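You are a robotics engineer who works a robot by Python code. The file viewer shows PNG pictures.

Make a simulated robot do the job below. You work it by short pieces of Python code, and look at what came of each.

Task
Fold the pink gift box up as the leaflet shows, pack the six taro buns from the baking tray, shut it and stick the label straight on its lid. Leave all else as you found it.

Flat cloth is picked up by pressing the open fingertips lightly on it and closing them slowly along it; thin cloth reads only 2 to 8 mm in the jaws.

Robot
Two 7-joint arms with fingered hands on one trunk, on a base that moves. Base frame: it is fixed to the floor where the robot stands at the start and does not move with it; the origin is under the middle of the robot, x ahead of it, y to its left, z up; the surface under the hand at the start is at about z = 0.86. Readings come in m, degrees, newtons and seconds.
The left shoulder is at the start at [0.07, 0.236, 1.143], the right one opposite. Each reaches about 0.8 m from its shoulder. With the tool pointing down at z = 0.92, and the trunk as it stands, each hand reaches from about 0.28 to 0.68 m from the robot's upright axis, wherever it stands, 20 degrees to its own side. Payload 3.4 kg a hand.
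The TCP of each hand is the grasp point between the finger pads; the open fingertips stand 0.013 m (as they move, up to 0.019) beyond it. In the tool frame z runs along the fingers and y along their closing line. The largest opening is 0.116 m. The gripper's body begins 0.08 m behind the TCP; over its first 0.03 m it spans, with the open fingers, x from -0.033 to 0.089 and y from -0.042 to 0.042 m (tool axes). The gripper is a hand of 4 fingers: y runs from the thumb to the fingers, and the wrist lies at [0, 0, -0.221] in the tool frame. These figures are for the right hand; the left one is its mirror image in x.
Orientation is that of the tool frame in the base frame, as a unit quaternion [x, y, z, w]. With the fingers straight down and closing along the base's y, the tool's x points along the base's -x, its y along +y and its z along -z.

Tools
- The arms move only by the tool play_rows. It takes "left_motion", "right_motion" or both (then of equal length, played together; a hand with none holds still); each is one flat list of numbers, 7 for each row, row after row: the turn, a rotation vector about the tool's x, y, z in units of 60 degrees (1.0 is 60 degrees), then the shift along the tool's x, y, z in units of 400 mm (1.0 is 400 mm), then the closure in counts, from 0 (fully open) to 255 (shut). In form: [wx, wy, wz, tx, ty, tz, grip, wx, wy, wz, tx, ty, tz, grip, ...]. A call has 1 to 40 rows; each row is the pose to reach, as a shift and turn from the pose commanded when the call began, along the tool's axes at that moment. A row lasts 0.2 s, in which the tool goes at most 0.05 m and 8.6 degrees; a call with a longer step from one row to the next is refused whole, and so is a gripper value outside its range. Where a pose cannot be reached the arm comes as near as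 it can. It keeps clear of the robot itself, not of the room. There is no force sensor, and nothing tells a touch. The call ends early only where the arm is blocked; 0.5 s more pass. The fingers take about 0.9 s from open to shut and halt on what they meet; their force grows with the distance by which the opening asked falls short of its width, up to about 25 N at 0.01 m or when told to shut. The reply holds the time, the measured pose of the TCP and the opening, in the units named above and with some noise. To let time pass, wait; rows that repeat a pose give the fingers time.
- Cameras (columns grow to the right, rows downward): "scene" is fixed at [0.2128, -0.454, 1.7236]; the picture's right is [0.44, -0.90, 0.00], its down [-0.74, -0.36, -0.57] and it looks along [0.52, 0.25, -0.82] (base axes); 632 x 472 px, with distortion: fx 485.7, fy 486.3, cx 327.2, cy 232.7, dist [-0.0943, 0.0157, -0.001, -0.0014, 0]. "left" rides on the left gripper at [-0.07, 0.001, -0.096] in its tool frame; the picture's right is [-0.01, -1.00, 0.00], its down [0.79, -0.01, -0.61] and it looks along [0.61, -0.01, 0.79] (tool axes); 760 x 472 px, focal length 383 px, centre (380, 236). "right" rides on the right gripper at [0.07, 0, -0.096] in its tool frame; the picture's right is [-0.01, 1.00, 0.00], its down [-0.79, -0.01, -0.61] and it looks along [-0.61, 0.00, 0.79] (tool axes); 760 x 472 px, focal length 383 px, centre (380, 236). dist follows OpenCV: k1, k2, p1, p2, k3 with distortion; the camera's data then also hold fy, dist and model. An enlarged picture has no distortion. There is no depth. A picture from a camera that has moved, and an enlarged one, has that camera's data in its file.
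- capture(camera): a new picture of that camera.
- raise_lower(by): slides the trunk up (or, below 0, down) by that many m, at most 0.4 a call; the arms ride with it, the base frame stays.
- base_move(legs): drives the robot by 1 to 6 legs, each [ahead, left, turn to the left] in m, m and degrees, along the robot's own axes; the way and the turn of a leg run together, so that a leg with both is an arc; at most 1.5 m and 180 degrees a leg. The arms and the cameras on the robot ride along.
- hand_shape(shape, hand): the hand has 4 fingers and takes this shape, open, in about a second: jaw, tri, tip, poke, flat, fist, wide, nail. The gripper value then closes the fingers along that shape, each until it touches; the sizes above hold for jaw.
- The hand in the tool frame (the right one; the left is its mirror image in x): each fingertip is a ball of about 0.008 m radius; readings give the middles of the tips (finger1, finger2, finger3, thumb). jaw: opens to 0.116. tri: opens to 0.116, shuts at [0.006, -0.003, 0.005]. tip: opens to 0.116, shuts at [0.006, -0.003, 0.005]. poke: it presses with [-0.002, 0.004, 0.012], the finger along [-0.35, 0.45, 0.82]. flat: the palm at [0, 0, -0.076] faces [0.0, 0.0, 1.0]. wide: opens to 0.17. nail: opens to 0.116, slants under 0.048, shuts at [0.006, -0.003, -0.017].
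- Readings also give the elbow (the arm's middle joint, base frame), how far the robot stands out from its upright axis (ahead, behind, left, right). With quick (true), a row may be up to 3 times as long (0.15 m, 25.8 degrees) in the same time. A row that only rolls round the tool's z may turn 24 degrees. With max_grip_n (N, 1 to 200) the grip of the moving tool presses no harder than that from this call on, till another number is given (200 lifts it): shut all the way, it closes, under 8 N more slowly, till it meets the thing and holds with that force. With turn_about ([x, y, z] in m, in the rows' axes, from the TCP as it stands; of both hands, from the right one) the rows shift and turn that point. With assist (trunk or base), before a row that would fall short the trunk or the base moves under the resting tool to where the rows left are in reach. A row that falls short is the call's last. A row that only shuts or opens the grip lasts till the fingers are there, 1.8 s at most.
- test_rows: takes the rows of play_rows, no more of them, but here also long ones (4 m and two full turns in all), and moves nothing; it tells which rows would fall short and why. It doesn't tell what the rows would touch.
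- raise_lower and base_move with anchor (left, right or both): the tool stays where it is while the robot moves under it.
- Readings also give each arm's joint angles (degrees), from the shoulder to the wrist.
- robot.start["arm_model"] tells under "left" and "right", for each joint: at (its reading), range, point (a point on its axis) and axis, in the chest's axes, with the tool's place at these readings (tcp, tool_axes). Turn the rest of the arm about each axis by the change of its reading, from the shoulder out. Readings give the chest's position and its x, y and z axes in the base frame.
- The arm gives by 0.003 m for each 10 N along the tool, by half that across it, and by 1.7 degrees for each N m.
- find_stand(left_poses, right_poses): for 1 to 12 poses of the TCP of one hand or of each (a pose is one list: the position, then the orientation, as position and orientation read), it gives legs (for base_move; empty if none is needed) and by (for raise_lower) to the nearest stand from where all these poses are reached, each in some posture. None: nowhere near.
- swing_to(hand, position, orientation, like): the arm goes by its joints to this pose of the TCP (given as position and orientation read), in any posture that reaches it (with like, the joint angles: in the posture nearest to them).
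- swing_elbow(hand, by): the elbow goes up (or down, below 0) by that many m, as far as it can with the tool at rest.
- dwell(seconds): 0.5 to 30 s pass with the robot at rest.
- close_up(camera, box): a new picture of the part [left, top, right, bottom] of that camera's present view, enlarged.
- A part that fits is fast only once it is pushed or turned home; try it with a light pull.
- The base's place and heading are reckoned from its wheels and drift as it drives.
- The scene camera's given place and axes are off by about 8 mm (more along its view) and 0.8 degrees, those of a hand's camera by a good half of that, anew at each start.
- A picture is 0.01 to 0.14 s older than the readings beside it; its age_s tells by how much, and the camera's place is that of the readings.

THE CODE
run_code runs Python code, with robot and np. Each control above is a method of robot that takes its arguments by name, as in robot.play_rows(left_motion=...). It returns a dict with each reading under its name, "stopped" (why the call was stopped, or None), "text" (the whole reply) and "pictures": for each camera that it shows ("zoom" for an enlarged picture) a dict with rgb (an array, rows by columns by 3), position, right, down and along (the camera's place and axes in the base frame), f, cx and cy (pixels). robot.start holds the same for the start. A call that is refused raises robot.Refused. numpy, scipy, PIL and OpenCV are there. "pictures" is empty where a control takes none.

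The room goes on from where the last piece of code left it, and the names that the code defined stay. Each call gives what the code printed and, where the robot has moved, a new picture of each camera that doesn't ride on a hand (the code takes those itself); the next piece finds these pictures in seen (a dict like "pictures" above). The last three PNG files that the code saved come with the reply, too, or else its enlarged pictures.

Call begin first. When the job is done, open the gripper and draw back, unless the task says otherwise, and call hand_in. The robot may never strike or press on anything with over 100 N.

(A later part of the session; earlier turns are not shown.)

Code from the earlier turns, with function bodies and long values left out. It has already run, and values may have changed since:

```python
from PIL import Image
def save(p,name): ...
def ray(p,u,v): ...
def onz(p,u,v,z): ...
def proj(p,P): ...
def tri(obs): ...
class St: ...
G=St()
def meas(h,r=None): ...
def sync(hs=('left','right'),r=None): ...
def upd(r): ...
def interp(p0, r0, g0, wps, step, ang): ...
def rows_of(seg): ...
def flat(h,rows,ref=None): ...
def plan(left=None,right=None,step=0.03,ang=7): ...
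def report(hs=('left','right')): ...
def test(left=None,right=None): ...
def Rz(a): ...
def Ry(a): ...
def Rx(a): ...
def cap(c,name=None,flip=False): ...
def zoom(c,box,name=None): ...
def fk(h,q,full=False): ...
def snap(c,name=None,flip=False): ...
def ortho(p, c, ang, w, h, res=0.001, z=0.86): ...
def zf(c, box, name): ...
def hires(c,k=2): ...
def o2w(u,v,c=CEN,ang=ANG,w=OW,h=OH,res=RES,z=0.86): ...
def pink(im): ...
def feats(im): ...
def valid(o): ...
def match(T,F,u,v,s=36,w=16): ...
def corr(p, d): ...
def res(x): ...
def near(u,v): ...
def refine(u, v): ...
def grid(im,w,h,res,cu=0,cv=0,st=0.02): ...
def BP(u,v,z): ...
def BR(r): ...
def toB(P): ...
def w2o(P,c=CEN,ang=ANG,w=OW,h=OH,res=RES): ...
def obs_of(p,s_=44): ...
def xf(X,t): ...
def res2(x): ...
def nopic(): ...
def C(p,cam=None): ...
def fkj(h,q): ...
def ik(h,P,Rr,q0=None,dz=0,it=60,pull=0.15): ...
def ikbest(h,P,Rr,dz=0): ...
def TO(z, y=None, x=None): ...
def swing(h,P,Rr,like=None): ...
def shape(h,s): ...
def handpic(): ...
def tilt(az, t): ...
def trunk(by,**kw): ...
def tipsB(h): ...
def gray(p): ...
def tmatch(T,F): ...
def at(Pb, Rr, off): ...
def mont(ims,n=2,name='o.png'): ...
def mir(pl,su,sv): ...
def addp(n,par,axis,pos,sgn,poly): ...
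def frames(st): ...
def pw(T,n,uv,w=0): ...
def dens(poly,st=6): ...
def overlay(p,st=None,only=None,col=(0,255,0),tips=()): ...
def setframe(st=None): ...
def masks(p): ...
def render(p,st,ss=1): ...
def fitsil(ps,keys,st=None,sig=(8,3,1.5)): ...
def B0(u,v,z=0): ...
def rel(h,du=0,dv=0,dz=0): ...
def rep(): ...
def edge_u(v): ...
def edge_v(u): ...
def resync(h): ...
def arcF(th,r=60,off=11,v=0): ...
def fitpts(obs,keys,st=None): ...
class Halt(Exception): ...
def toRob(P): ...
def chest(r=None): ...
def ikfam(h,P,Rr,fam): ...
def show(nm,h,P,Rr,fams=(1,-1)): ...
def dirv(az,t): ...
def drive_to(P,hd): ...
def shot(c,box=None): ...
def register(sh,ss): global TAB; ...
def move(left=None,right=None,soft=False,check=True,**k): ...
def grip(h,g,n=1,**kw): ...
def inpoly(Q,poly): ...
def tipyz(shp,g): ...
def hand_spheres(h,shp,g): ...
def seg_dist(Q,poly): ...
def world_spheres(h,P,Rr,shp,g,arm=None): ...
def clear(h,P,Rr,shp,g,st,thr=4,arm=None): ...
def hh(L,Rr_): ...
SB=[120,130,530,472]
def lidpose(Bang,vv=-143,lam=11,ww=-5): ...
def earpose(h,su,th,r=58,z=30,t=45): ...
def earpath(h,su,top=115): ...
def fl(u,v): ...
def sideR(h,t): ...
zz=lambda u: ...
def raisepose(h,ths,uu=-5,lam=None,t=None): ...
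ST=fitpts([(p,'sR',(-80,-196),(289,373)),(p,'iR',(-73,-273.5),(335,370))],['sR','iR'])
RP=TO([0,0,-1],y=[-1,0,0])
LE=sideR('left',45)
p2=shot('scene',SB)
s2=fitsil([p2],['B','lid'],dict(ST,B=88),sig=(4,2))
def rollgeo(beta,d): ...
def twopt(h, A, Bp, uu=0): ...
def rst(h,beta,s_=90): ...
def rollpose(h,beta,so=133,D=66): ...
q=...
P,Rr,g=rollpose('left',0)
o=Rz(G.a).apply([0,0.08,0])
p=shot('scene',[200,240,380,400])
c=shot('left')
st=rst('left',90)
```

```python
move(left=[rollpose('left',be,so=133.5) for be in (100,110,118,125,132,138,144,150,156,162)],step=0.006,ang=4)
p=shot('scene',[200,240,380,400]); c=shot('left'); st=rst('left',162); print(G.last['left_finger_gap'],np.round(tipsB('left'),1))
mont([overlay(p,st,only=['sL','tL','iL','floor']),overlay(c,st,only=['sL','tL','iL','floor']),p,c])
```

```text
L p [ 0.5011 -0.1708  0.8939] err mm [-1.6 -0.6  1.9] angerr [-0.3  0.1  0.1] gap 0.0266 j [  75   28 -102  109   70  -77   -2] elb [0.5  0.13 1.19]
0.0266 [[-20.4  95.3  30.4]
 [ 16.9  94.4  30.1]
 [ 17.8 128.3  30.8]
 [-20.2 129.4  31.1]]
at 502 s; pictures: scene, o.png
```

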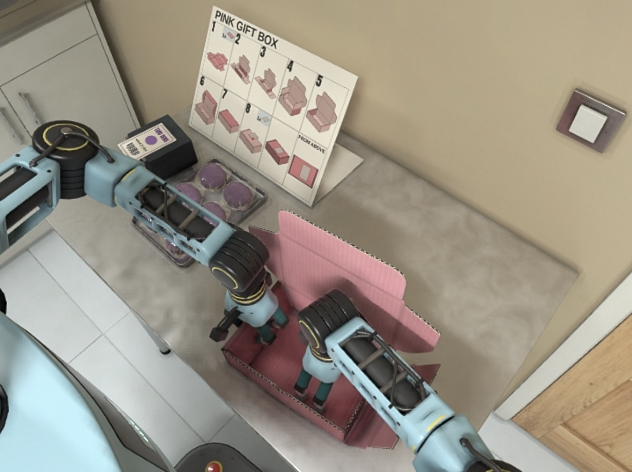

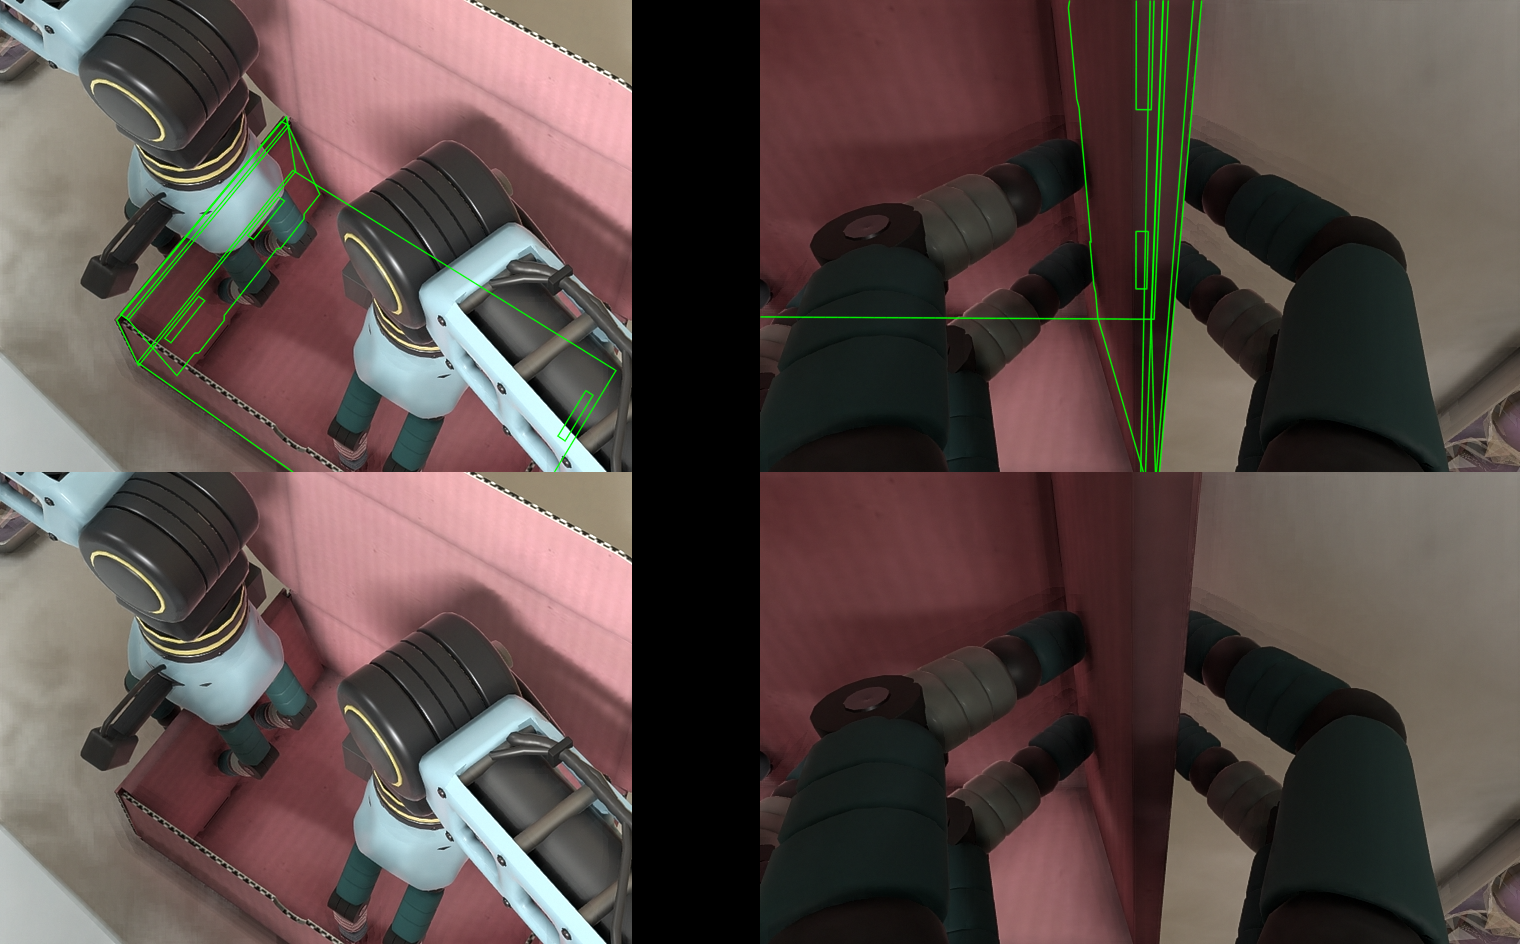

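```python
move(left=[rollpose('left',be,so=133) for be in (166,170,174)],step=0.003,ang=4)
print(G.last['left_finger_gap'],np.round(tipsB('left'),1).tolist()); c0_=shot('left')
P,Rr,g=rollpose('left',180,so=132.5)
move(left=[(P,Rr,g),(P,Rr,255,3)],step=0.003,ang=4)
print(G.last['left_finger_gap'],np.round(tipsB('left'),1).tolist())
p=shot('scene',[200,240,380,400]); c=shot('left'); st=rst('left',180)
mont([c0_,overlay(c,st,only=['sL','tL','iL','floor']),p,c])
```

```text
L p [ 0.5028 -0.1689  0.8942] err mm [-0.5 -3.8  5.9] angerr [-0.8  0.1  0.1] gap 0.0257 j [  74   29 -102  110   70  -76   -2] elb [0.5  0.13 1.19]
0.0257 [[-18.8, 97.4, 32.4], [18.8, 97.5, 32.4], [18.9, 128.4, 32.6], [-19.3, 129.0, 32.3]]
L p [ 0.504 -0.164  0.891] err mm [ 0.3 -1.3  3.6] angerr [-0.3  0.   0.1] gap 0.0215 j [  74   30 -102  110   70  -76   -2] elb [0.5  0.13 1.19]
0.0215 [[-17.5, 109.2, 30.3], [19.6, 109.5, 30.9], [19.6, 128.0, 30.9], [-18.5, 129.5, 31.6]]
at 504 s; pictures: scene, o.png
```

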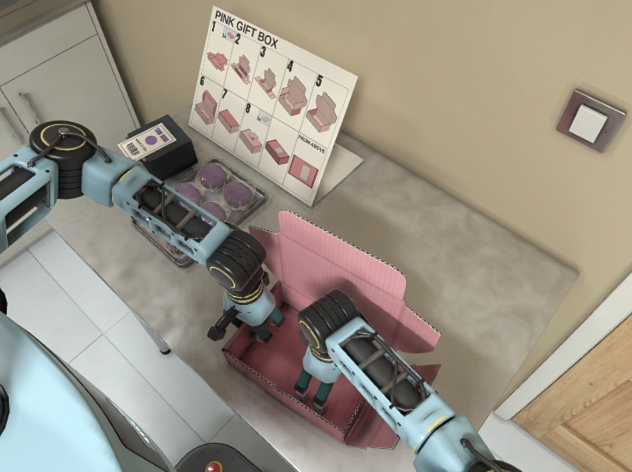

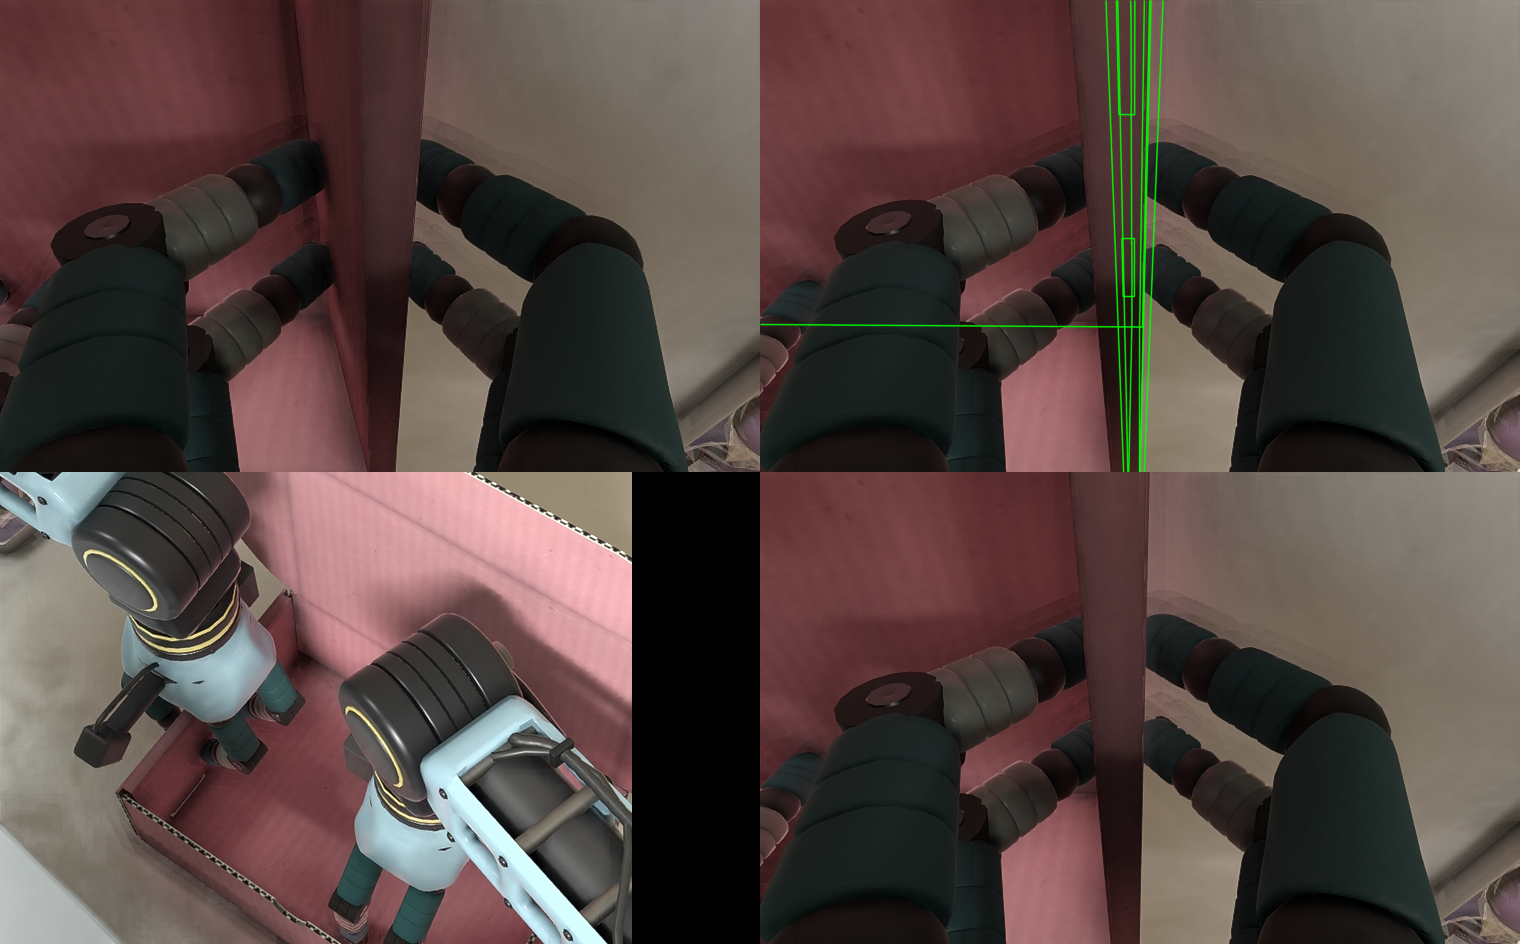

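```python
upd(robot.dwell(seconds=2)); print(G.last['left_finger_gap'])
grip('left',200); grip('left',150)
move(left=[(rel('left',0,0,90),None)],step=0.015)
p=shot('scene',[215,270,315,370]); c=shot('left'); mont([p,c])
```

```text
0.0215
L p [ 0.5041 -0.1628  0.9781] err mm [ 0.4 -0.1  0.7] angerr [-0.2  0.1  0.1] gap 0.0477 j [ 82  32 -95 116  80 -84  -2] elb [0.51 0.14 1.23]
at 510 s; pictures: scene, o.png
```

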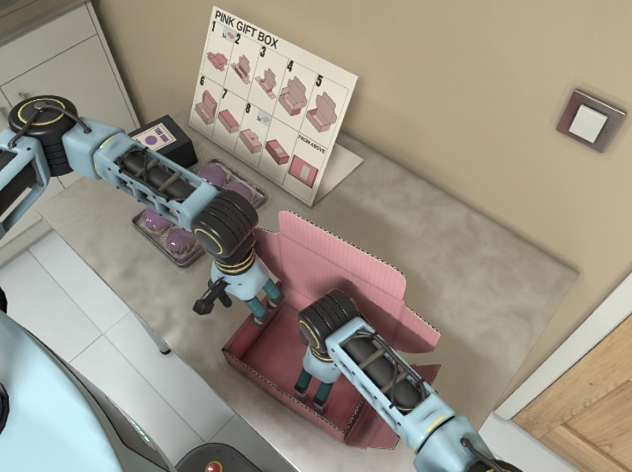

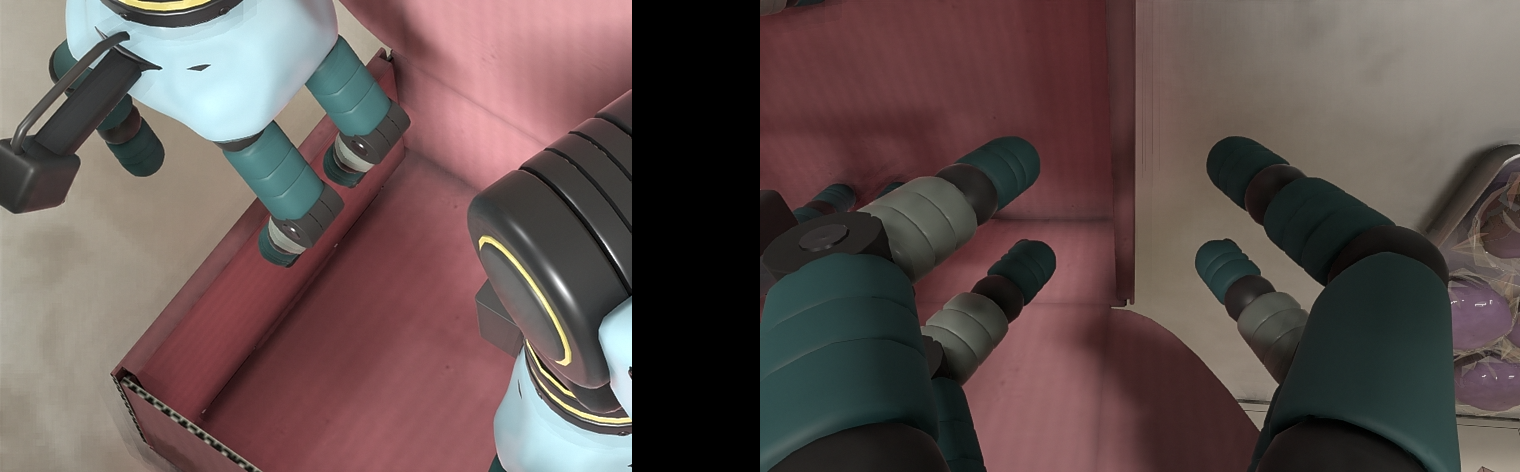

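```python
ST.update(sL=90,tL=90,iL=90,eFL=90,eBL=90)
move(left=[(BP(-10,190,150),None)])
move(right=[(BP(-5,-40,190),RP,90),(BP(-20,-200,200),sideR('right',20),145),(BP(-10,-270,170),sideR('right',50),145)],step=0.025)
p=shot('scene',[200,240,460,472]); c=shot('left'); b=shot('right')
mont([overlay(p),overlay(b),p,overlay(c)])
```

```text
L p [ 0.5041 -0.0925  1.0097] err mm [ 0.9 -0.7 -0.3] angerr [-0.3  0.1  0. ] gap 0.0477 j [ 85  48 -92 128  84 -87  -7] elb [0.48 0.21 1.25]
R p [ 0.4415 -0.5491  1.0287] err mm [ 0.  -1.5 -1.3] angerr [ 0.  -0.3 -0. ] gap 0.0505 j [  53   90  -69   97  140  -76 -101] elb [ 0.13 -0.67  1.26]
at 518 s; pictures: scene, o.png
```

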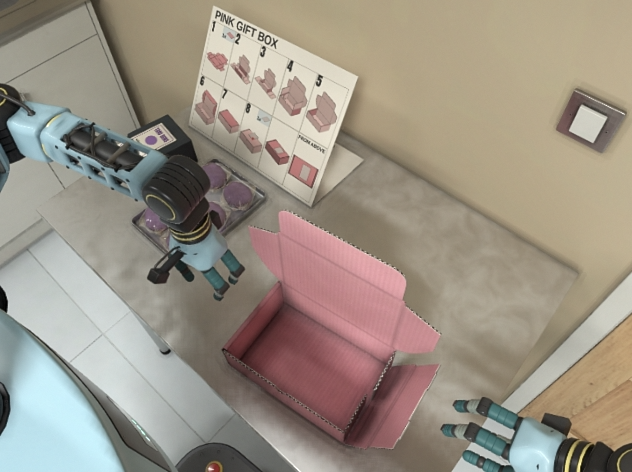

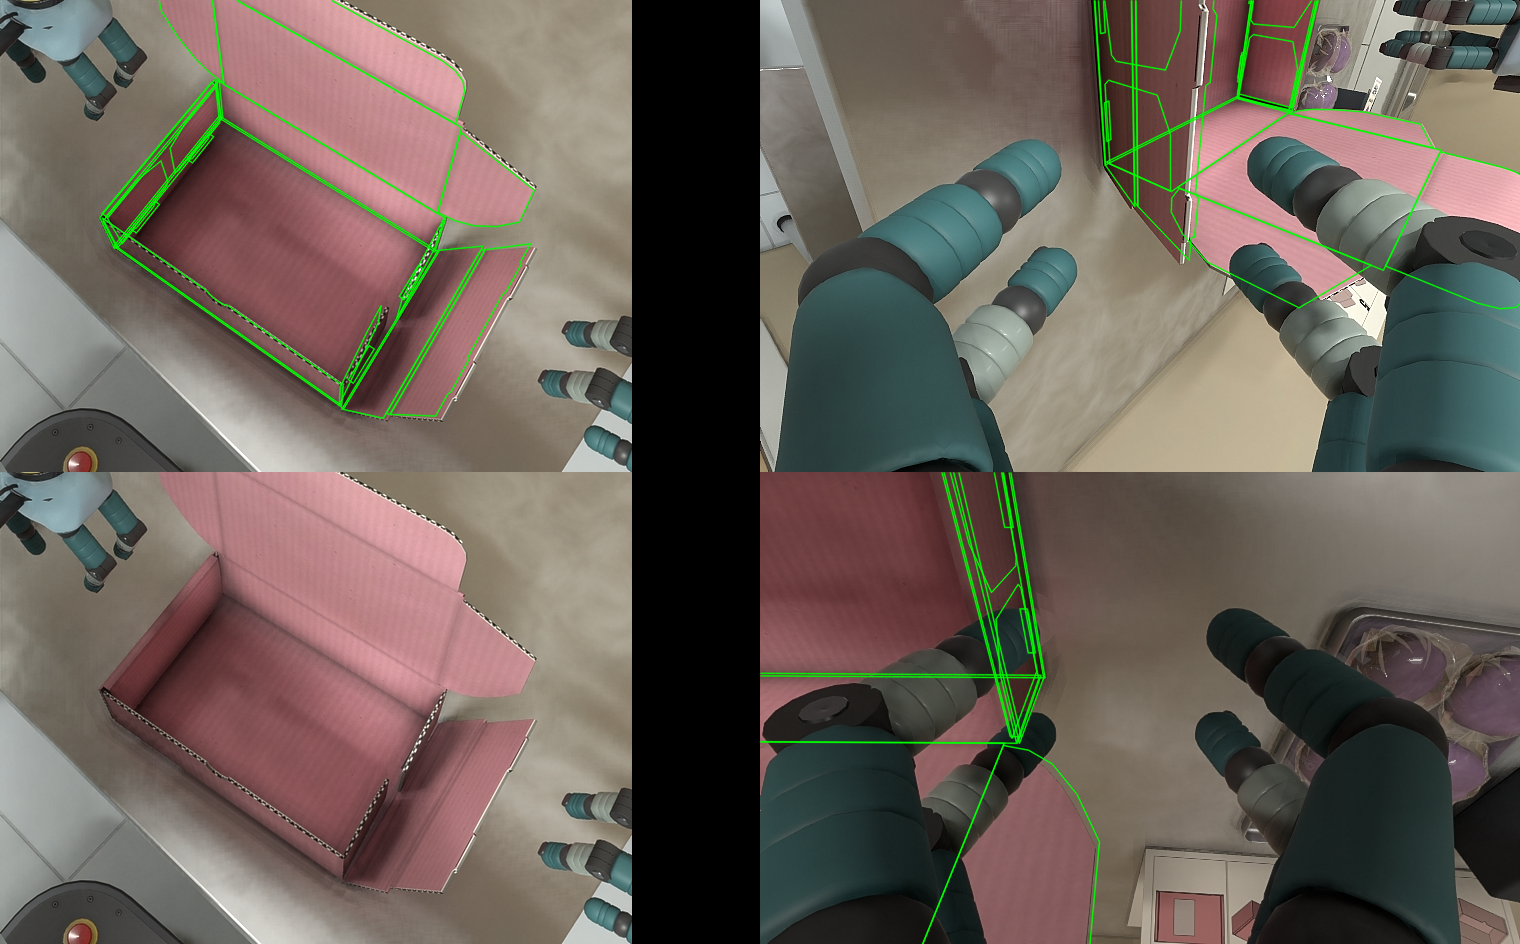

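```python
def shiftbox(du,dv):
    d_=Rz(G.a).apply([du,dv,0]); ST['x']+=d_[0]; ST['y']+=d_[1]; setframe()
shiftbox(0,-1.5)
RP=TO([0,0,-1],y=[-1,0,0])
move(left=[(BP(-10,120,140),RP,90),(BP(0,42,115),RP,90)],step=0.025)
move(left=[(BP(0,42,30),RP,90),(BP(0,42,30),RP,45)],step=0.02); move(left=[(BP(0,42,9.5),RP)],step=0.006)
P,Rr,g=rollpose('right',0); o=Rz(G.a).apply([0,-0.082,0])
move(right=[(P+o+[0,0,0.03]+Rz(G.a).apply([0,-0.02,0]),Rr,g),(P+o,Rr,g)]); resync('right')
move(right=[(P,Rr,g)],step=0.01)
move(right=[rollpose('right',be,so=133.5) for be in range(10,91,10)],step=0.008,ang=4)
p=shot('scene',[290,300,470,472]); b=shot('right'); st=rst('right',90); print(G.last['right_finger_gap'],np.round(tipsB('right'),1))
mont([p,overlay(b,st,only=['sR','tR','iR','F','B'])])
```

```text
L p [ 0.4938 -0.2405  0.9753] err mm [0.8 0.8 0.3] angerr [-0.2 -0.2 -0.2] gap 0.0734 j [ 85  16 -97 104  83 -83 -87] elb [0.52 0.06 1.24]
L p [ 0.4934 -0.2423  0.8899] err mm [ 0.4 -1.  -0.1] angerr [-0.1  0.1 -0.2] gap 0.0948 j [  77   13 -104   97   75  -75  -89] elb [0.51 0.05 1.2 ]
L p [ 0.4952 -0.2402  0.875 ] err mm [2.2 1.1 5.5] angerr [-0.1  0.1 -0.2] gap 0.0944 j [  76   13 -105   96   74  -74  -90] elb [0.51 0.05 1.19]
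R p [ 0.4574 -0.5103  0.9599] err mm [ 0.6 -1.  -0.7] angerr [-0.1 -0.  -0.1] gap 0.0505 j [  46   73  -79   76  161  -81 -123] elb [ 0.18 -0.66  1.2 ]
R p [ 0.4571 -0.5086  0.9618] err mm [0.3 0.7 1.2] angerr [-0.1 -0.  -0.1] gap 0.0505 j [  43   73  -76   77  160  -81 -122] elb [ 0.18 -0.66  1.19]
R p [ 0.4674 -0.4276  0.9604] err mm [-0.4  0.5 -0.2] angerr [-0.1 -0.  -0.1] gap 0.0502 j [  41   72  -74   91  158  -66 -117] elb [ 0.18 -0.66  1.19]
R p [ 0.4744 -0.3875  0.9403] err mm [ 1.1 -0.7 -0.2] angerr [ 0.2 -0.  -0. ] gap 0.0505 j [ 65  67 -85 120  88 -62 -44] elb [ 0.23 -0.65  1.21]
0.0505 [[ -18.2  -71.3   88. ]
 [  19.6  -72.6   89.5]
 [  20.3 -133.9   62.9]
 [ -17.9 -134.2   63.2]]
at 536 s; pictures: scene, o.png
```

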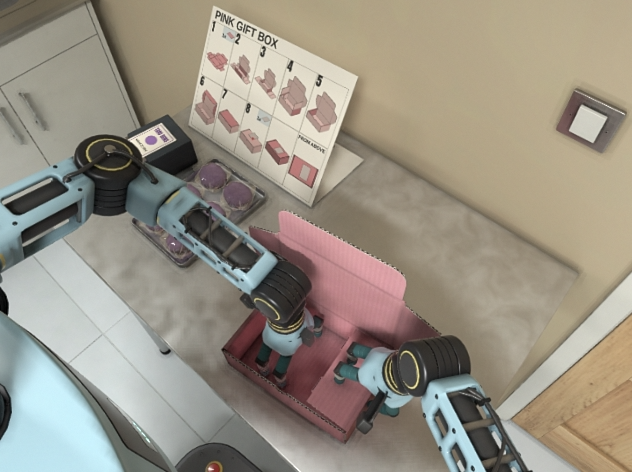

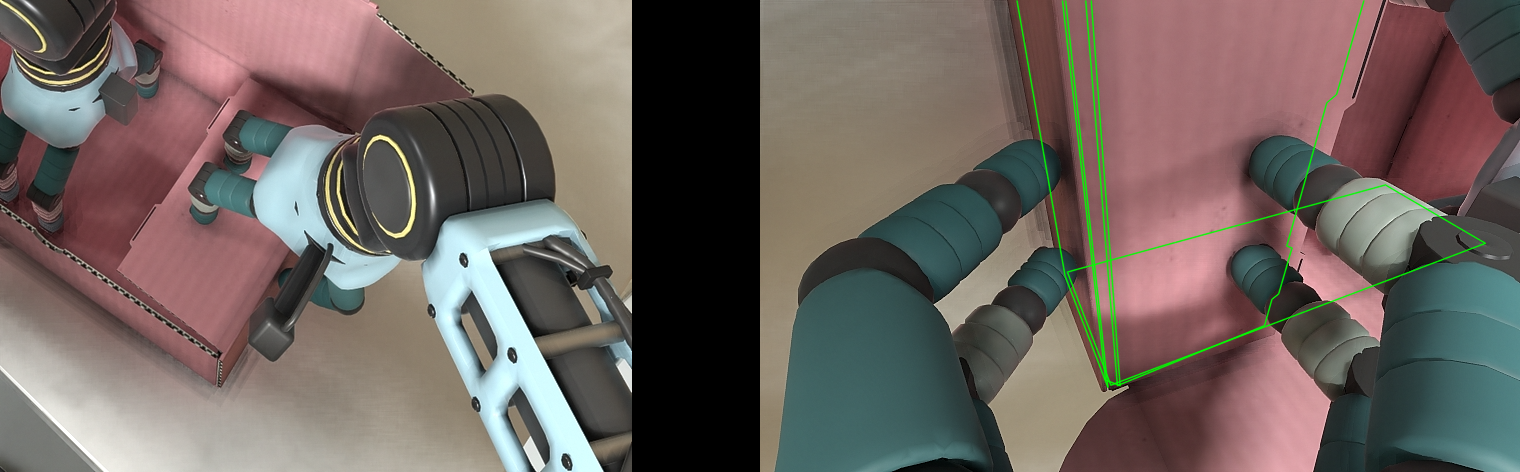

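```python
move(right=[rollpose('right',be,so=133) for be in (100,110,118,125,132,138,144,150,156,162)],step=0.006,ang=4)
print(G.last['right_finger_gap'],np.round(tipsB('right'),1).tolist()); b0=shot('right')
W=[twopt('right',(s_,28),(132.7,28)) for s_ in(96,101,107)]
move(right=W+[(None,None,255,3)],step=0.003,ang=4)
upd(robot.dwell(seconds=2)); print(G.last['right_finger_gap'],np.round(tipsB('right'),1).tolist())
b=shot('right'); mont([b0,b])
```

```text
R p [ 0.4729 -0.395   0.8961] err mm [ 0.5 -1.1  4.1] angerr [ 0.1 -0.1 -0.2] gap 0.0283 j [ 68  52 -94 116  68 -78 -26] elb [ 0.29 -0.62  1.19]
0.0283 [[-18.3, -97.0, 34.4], [19.7, -97.7, 33.3], [19.7, -130.9, 33.1], [-17.3, -131.2, 33.0]]
R p [ 0.4724 -0.4015  0.8943] err mm [1.1 0.2 1.3] angerr [ 0.1 -0.  -0.2] gap 0.018 j [ 68  54 -94 117  68 -77 -27] elb [ 0.28 -0.63  1.2 ]
0.0179 [[-17.5, -109.9, 33.5], [19.7, -110.3, 33.4], [19.5, -129.8, 31.6], [-18.3, -130.1, 33.4]]
at 544 s; pictures: scene, o.png
```

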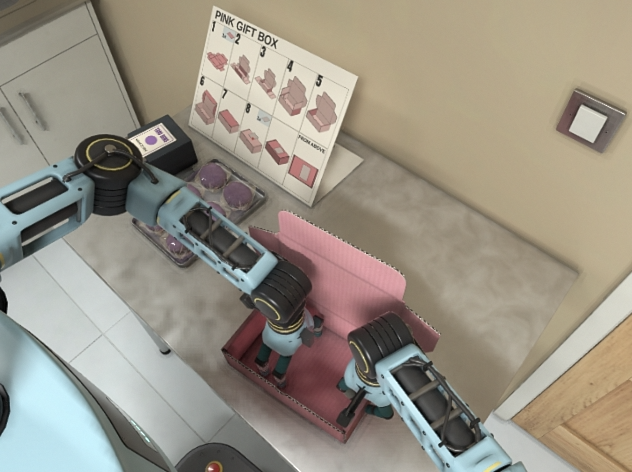

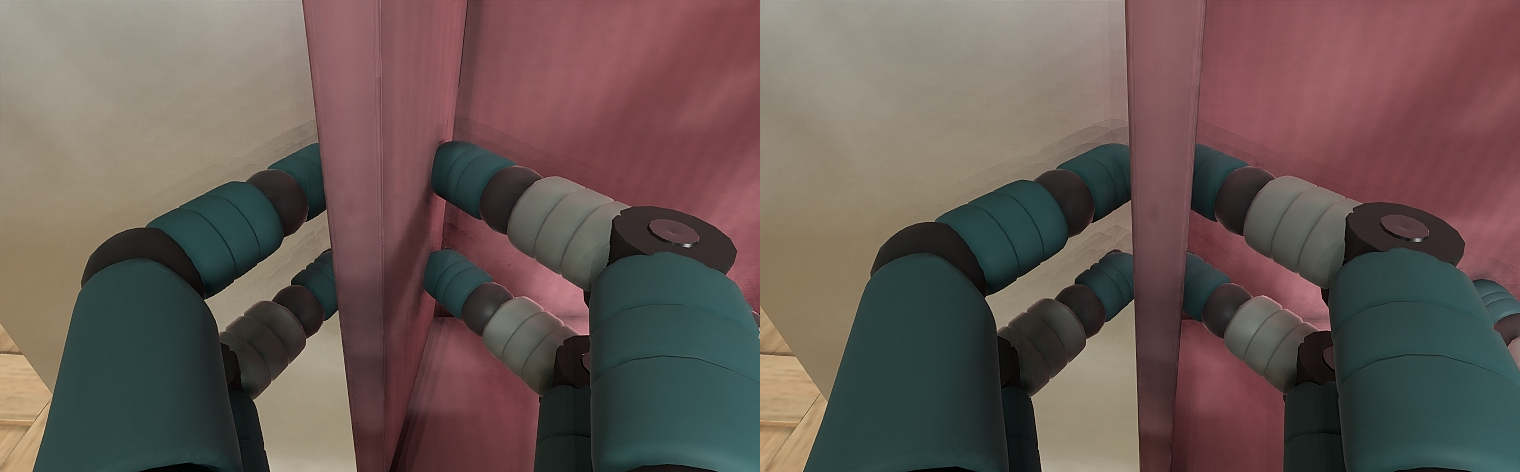

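```python
grip('right',200); grip('right',150)
move(right=[(rel('right',0,0,90),None),(BP(-10,-210,150),None)],step=0.02)
ST.update(sR=90,tR=90,iR=90,eFR=90,eBR=90)
move(left=[(BP(0,42,40),RP,90),(BP(0,42,110),RP,90),(BP(0,60,125),RP,0)],step=0.02)
c=shot('left'); c2=shot('left',[200,180,560,404]); p=shot('scene',[200,240,460,472])
mont([c,c2,p,overlay(p)])
```

```text
R p [ 0.4518 -0.4898  1.0097] err mm [ 2.5 -0.2 -0.3] angerr [ 0.2 -0.  -0.1] gap 0.0475 j [ 76  74 -82 126  84 -88 -42] elb [ 0.2  -0.66  1.24]
L p [ 0.4972 -0.2229  0.9844] err mm [ 1.7  0.5 -0.6] angerr [-0.1 -0.1  0. ] gap 0.1153 j [ 85  20 -96 108  83 -84 -88] elb [0.52 0.08 1.24]
at 551 s; pictures: scene, o.png
```

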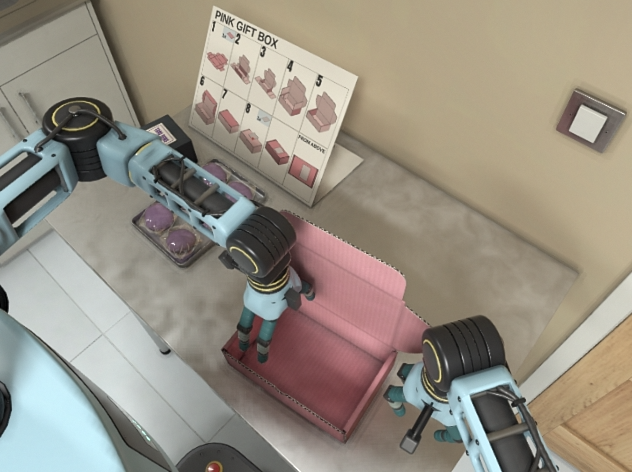

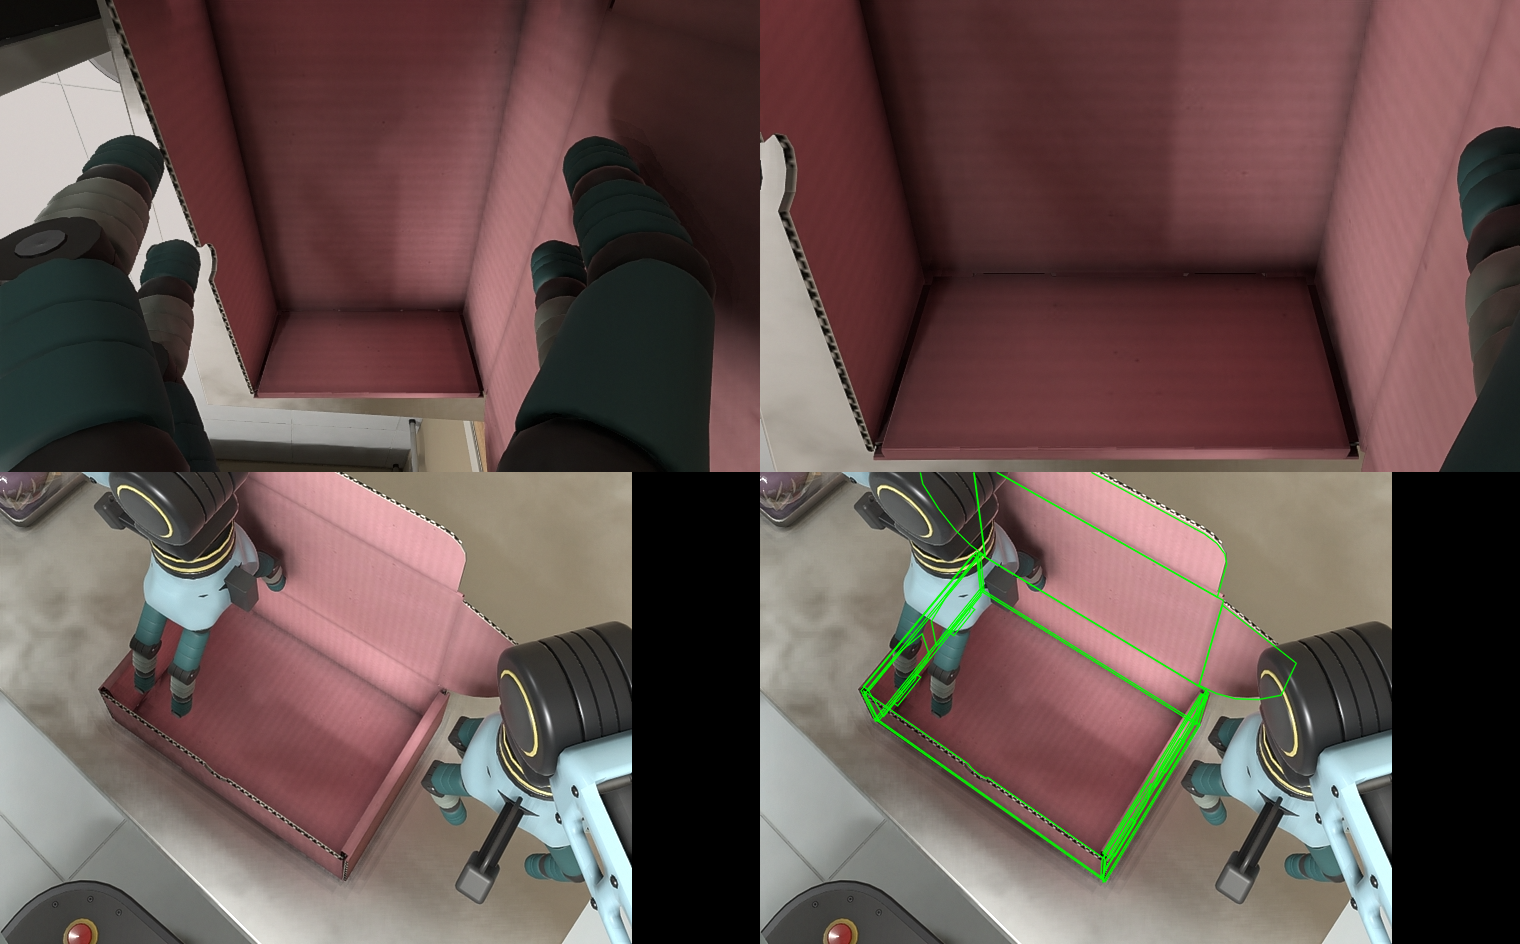

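```python
RN=TO([0,0,-1],x=[1,0,0])
move(left=[(BP(-10,70,150),RP,60),(BP(-10,220,170),RP,60),(BP(70,390,170),RN,0)])
v1=shot('left'); h1=C(hires('left'))
move(left=[(BP(110,390,150),TO(tilt(0,-15),x=[1,0,0]))])
v2=shot('left'); h2=C(hires('left'))
move(left=[(BP(-10,400,80),TO(tilt(0,25),x=[1,0,0]))])
v3=shot('left'); h3=C(hires('left'))
mont([np.asarray(v['rgb'])[::-1,::-1] for v in(v1,v2,v3)]+[shot('scene',[110,110,290,280])])
```

```text
L p [0.6096 0.0945 1.0297] err mm [ 0.5  0.3 -0.3] angerr [-0.2  0.   0. ] gap 0.1153 j [ 84  76 -87 114  88 -88 -49] elb [0.39 0.31 1.26]
L p [0.6486 0.0876 1.01  ] err mm [-0.1 -1.2  0. ] angerr [0.2 0.1 0.1] gap 0.1153 j [ 83  58 -88  86  94 -98 -58] elb [0.45 0.25 1.25]
L p [0.5306 0.1122 0.9393] err mm [-0.6 -2.6 -0.7] angerr [-0.1 -0.1  0.2] gap 0.1153 j [  64  102 -100  143   38  -51  -26] elb [0.27 0.34 1.28]
at 559 s; pictures: scene, o.png
```

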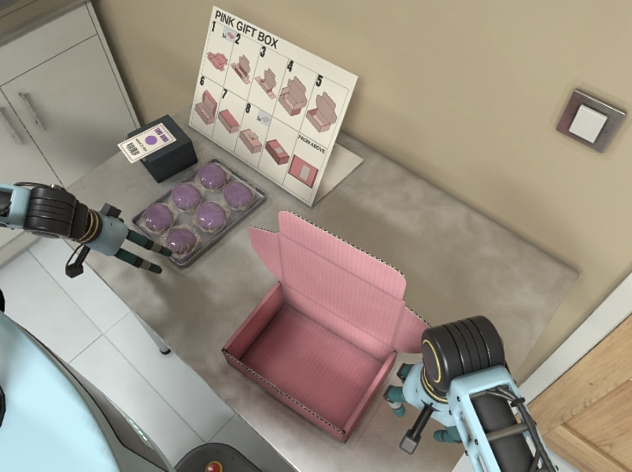

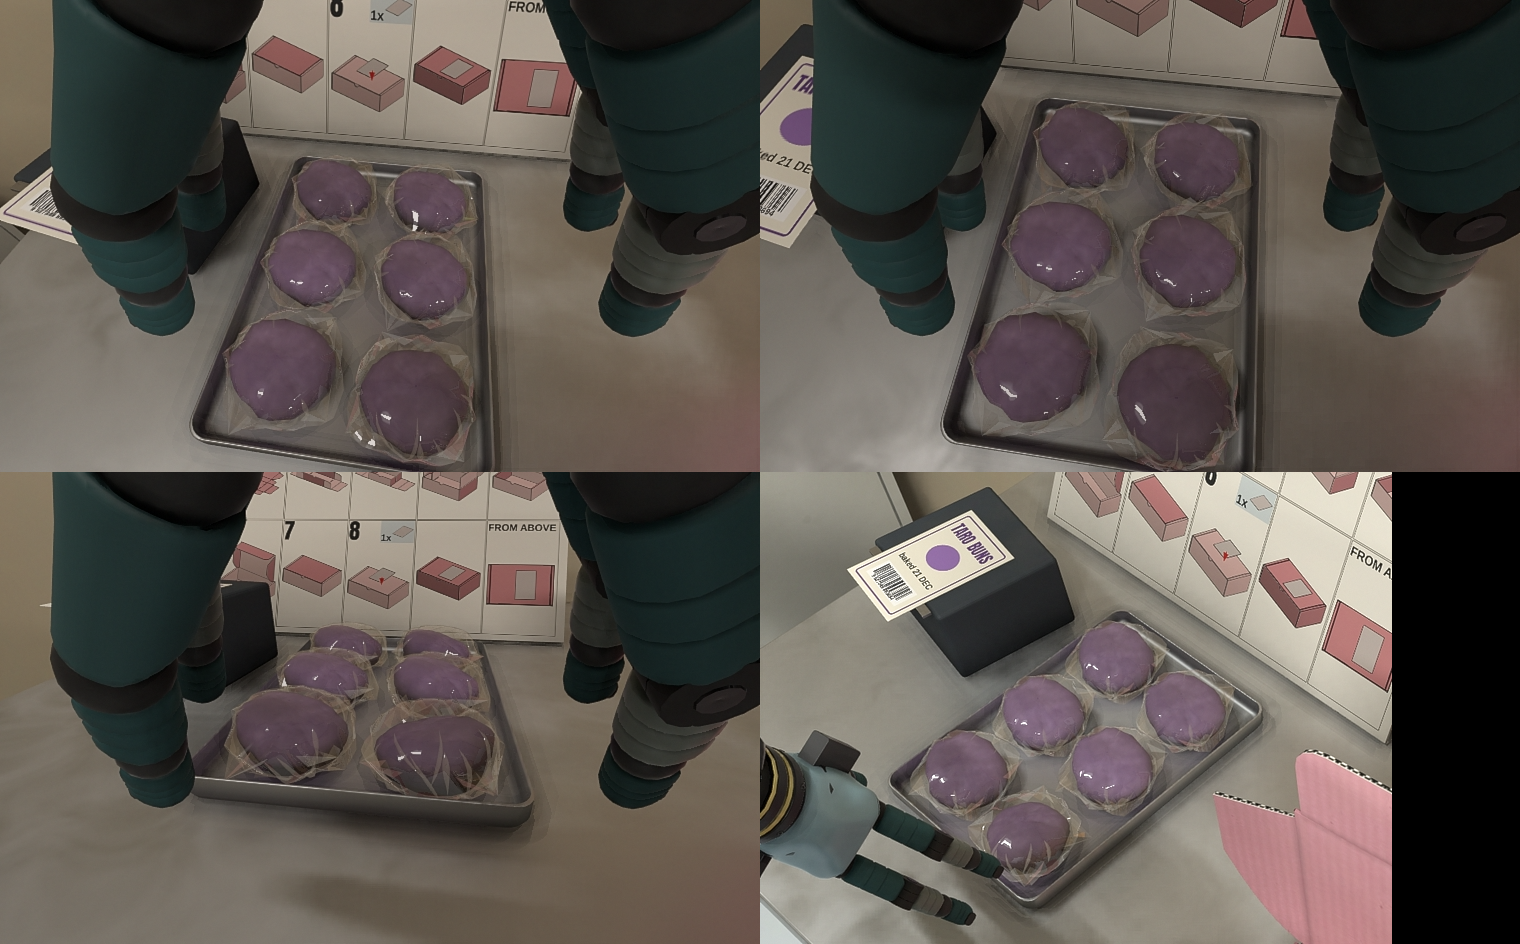

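```python
p=shot('scene',[110,110,290,280])
F_=lambda u,v:(759-u,471-v)
c1=[(281,366),(412,400),(312,266),(427,277),(333,190),(429,200)]; c2=[(271,367),(414,403),(302,246),(427,261),(323,146),(437,161)]; cs=[(206,297),(268,366),(284,241),(352,293),(356,186),(425,236)]
BUN=[]
for a,b_,c_ in zip(c1,c2,cs):
    X,e=tri([(v1,*F_(*a)),(v2,*F_(*b_)),(p,*c_)]); BUN.append(X); print(np.round(toB(X),1),np.round(np.array(e)*1000,1))
for i,(a,b_) in((0,((229,366),(336,366))),(1,((359,400),(466,400))),(2,((269,266),(356,266)))):
    print('dia',np.linalg.norm(onz(v1,*F_(*a),BUN[i][2])-onz(v1,*F_(*b_),BUN[i][2])))
X,e=tri([(v1,*F_(281,366)),(v3,*F_(291,261)),(p,206,297)]); print(toB(X),e)
o,d=ray(v3,*F_(291,216)); t=((BUN[0][:2]-o[:2])@d[:2])/(d[:2]@d[:2]); print('top',toB(o+t*d))
X,e=tri([(v3,*F_(531,332)),(p,273,433),(v1,*F_(497,471))]); print('rim',toB(X),e)
Image.fromarray(grid(ortho(h2,BP(150,420,0),G.a,0.32,0.32,0.0004,0.885),0.32,0.32,0.0004,0.15,0.42)).save('o.png')
```

```text
[ 83.1 456.7  18.7] [1.1 1.  0.7]
[ 64.  373.1  14.3] [1.5 1.1 0.5]
[159.3 445.2  18.5] [1.  0.5 0.5]
[147.7 361.   22.6] [1.4 1.5 0.3]
[235.9 435.1  21.4] [1.1 0.5 1.6]
[224.9 352.1  20.9] [1.1 0.8 0.4]
dia 0.06853380022144481
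dia 0.06605911267304468
dia 0.06622432043546725
[ 84.4747 457.4023  16.047 ] [0.0007082517231164687, 0.0008908309711799622, 0.0006967426366275536]
top [ 84.007  453.3621  45.6794]
rim [ 26.0491 329.611   12.3303] [0.0019662279148579633, 0.0032398392375602605, 0.0027560369246999975]
at 559 s; pictures: o.png
```

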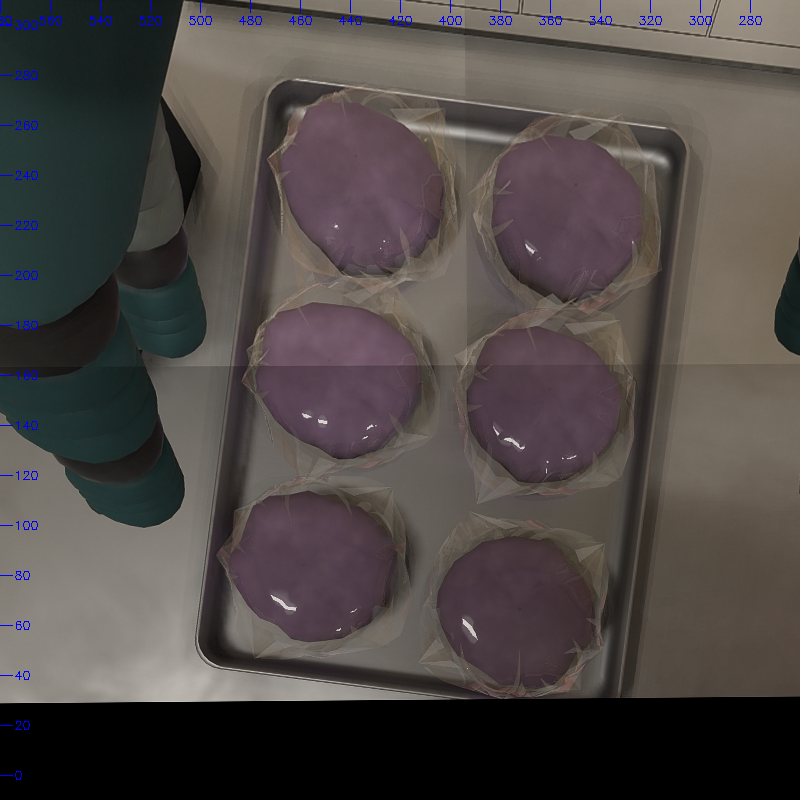

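```python
BUNS={k:BP(u,v,20) for k,(u,v) in dict(A=(83.5,456.3),B=(64.5,373),C=(158.7,445.2),D=(148,361),E=(235.5,435),F=(224,352)).items()}
TIP=np.array([0,0,0.005])
def bunR(k,roll=4):
    sg=1 if k in 'ACE' else -1   # rim side up
    return BR(Rz(-6.5)*Rx(sg*roll))*Rz(-G.a)*TO([0,0,-1],x=[1,0,0])
def over(k,z,Rr): 
    P=BUNS[k].copy(); P[2]=G.zt+z/1000; return P-Rr.apply(TIP)
Rb=bunR('B')
move(left=[(BP(20,385,110),RN,100),(over('B',80,Rb),Rb,100)]); resync('left')
move(left=[(over('B',45,Rb),Rb)],step=0.015); c1_=shot('left')
move(left=[(over('B',21.5,Rb),Rb)],step=0.006); c2_=shot('left'); print(np.round(tipsB('left'),1))
mont([np.asarray(v['rgb'])[::-1,::-1] for v in(c1_,c2_)])
```

```text
L p [0.5994 0.0795 0.9451] err mm [-2.   1.1  0.1] angerr [-0.1  0.1 -0. ] gap 0.0685 j [ 70  74 -87 111  83 -75 -56] elb [0.39 0.3  1.24]
L p [0.6024 0.0791 0.944 ] err mm [ 1.   0.7 -1. ] angerr [-0.2 -0.  -0. ] gap 0.0693 j [ 70  74 -87 111  82 -75 -56] elb [0.39 0.3  1.24]
L p [0.6005 0.079  0.9102] err mm [-0.9  0.6  0.2] angerr [-0.   0.1 -0. ] gap 0.0693 j [ 67  72 -89 108  80 -70 -56] elb [0.39 0.3  1.23]
L p [0.6009 0.0784 0.8871] err mm [-0.5 -0.   0.6] angerr [-0.2 -0.  -0. ] gap 0.0693 j [ 64  70 -90 105  78 -67 -56] elb [0.4  0.29 1.22]
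[[ 40.8 332.4  24.5]
 [ 77.1 327.6  24.7]
 [ 87.9 413.6  19.5]
 [ 50.2 417.   19.7]]
at 564 s; pictures: scene, o.png
```

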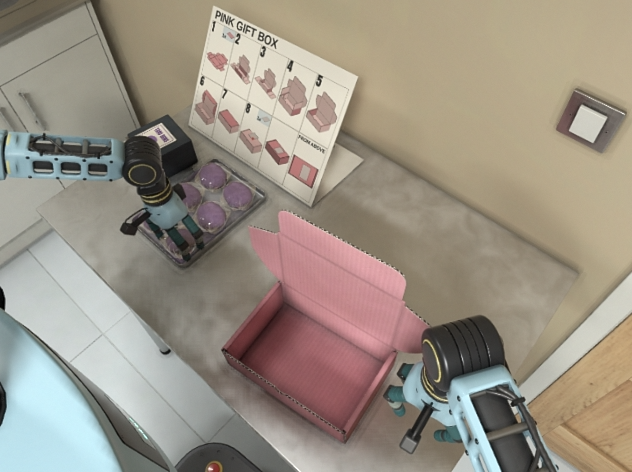

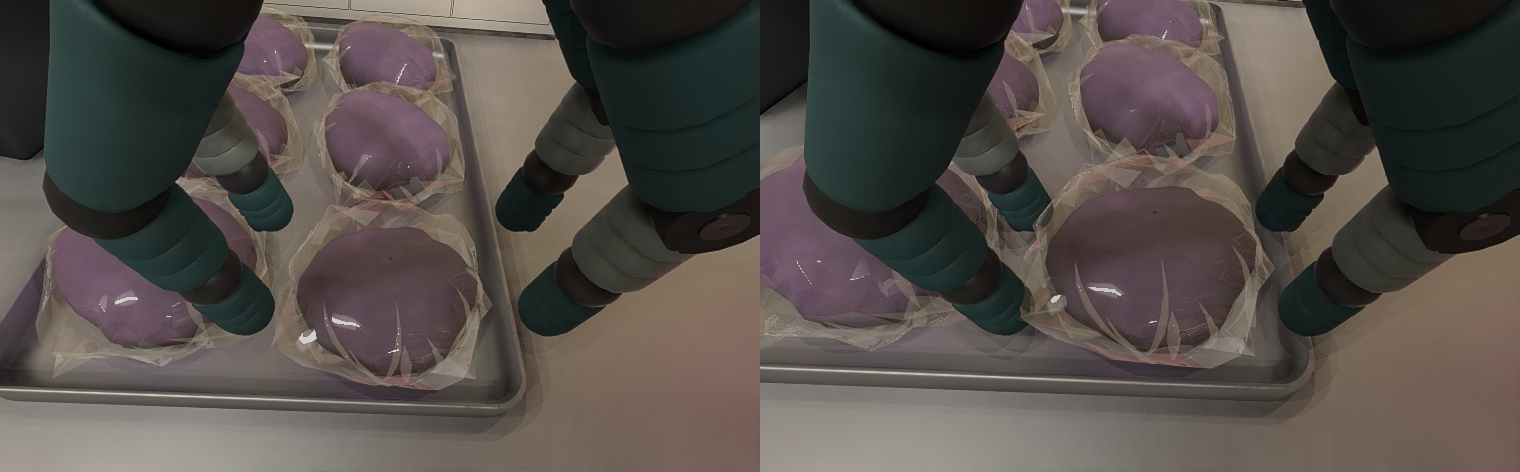

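```python
move(left=[(over('B',21.5,Rb),Rb,112),(over('B',19.5,Rb),Rb,120)],quiet=True,max_grip_n=4)
grip('left',255); print(G.last['left_finger_gap'],np.round(tipsB('left'),1).tolist()); c1_=shot('left')
move(left=[(rel('left',0,0,45),None)],step=0.008); print(G.last['left_finger_gap'],np.round(tipsB('left'),1).tolist())
c2_=shot('left'); p=shot('scene',[130,190,250,280])
mont([np.asarray(v['rgb'])[::-1,::-1] for v in(c1_,c2_)]+[p],3)
```

```text
0.0464 [[41.1, 345.8, 23.5], [79.4, 340.1, 23.3], [86.4, 401.6, 18.9], [48.8, 405.3, 18.8]]
L p [0.6016 0.0778 0.929 ] err mm [ 0.2 -0.6 -0.5] angerr [-0.2 -0.1 -0.1] gap 0.0411 j [ 68  73 -86 110  81 -73 -56] elb [0.39 0.3  1.23]
0.0411 [[43.2, 346.4, 67.1], [80.2, 341.6, 66.8], [87.0, 399.0, 61.9], [49.4, 402.7, 62.6]]
at 568 s; pictures: scene
```

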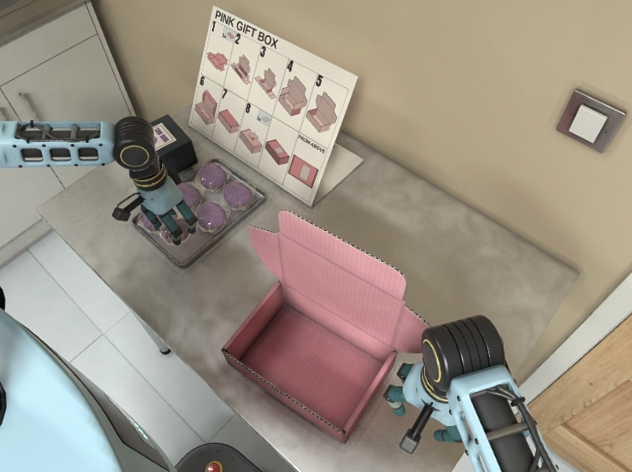

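```python
print(G.last['text'][-300:])
mont([np.asarray(v['rgb'])[::-1,::-1] for v in(c1_,c2_)]+[p],2)
```

```text
about the tool's z of: [110.0, -220.0]
trunk travel left (down, up): [-0.778, 0.162]
robot x, y, heading: [0.1262, -0.1501, -11.1]
stands out: [0.47, 0.263, 0.554, 0.558]
chest position: [0.131, -0.1507, 1.2738]
chest axes: [[0.9812, -0.1932, -0.0021], [0.1932, 0.9812, 0.0], [0.0021, -0.0004, 1.0]]
at 568 s; pictures: o.png
```

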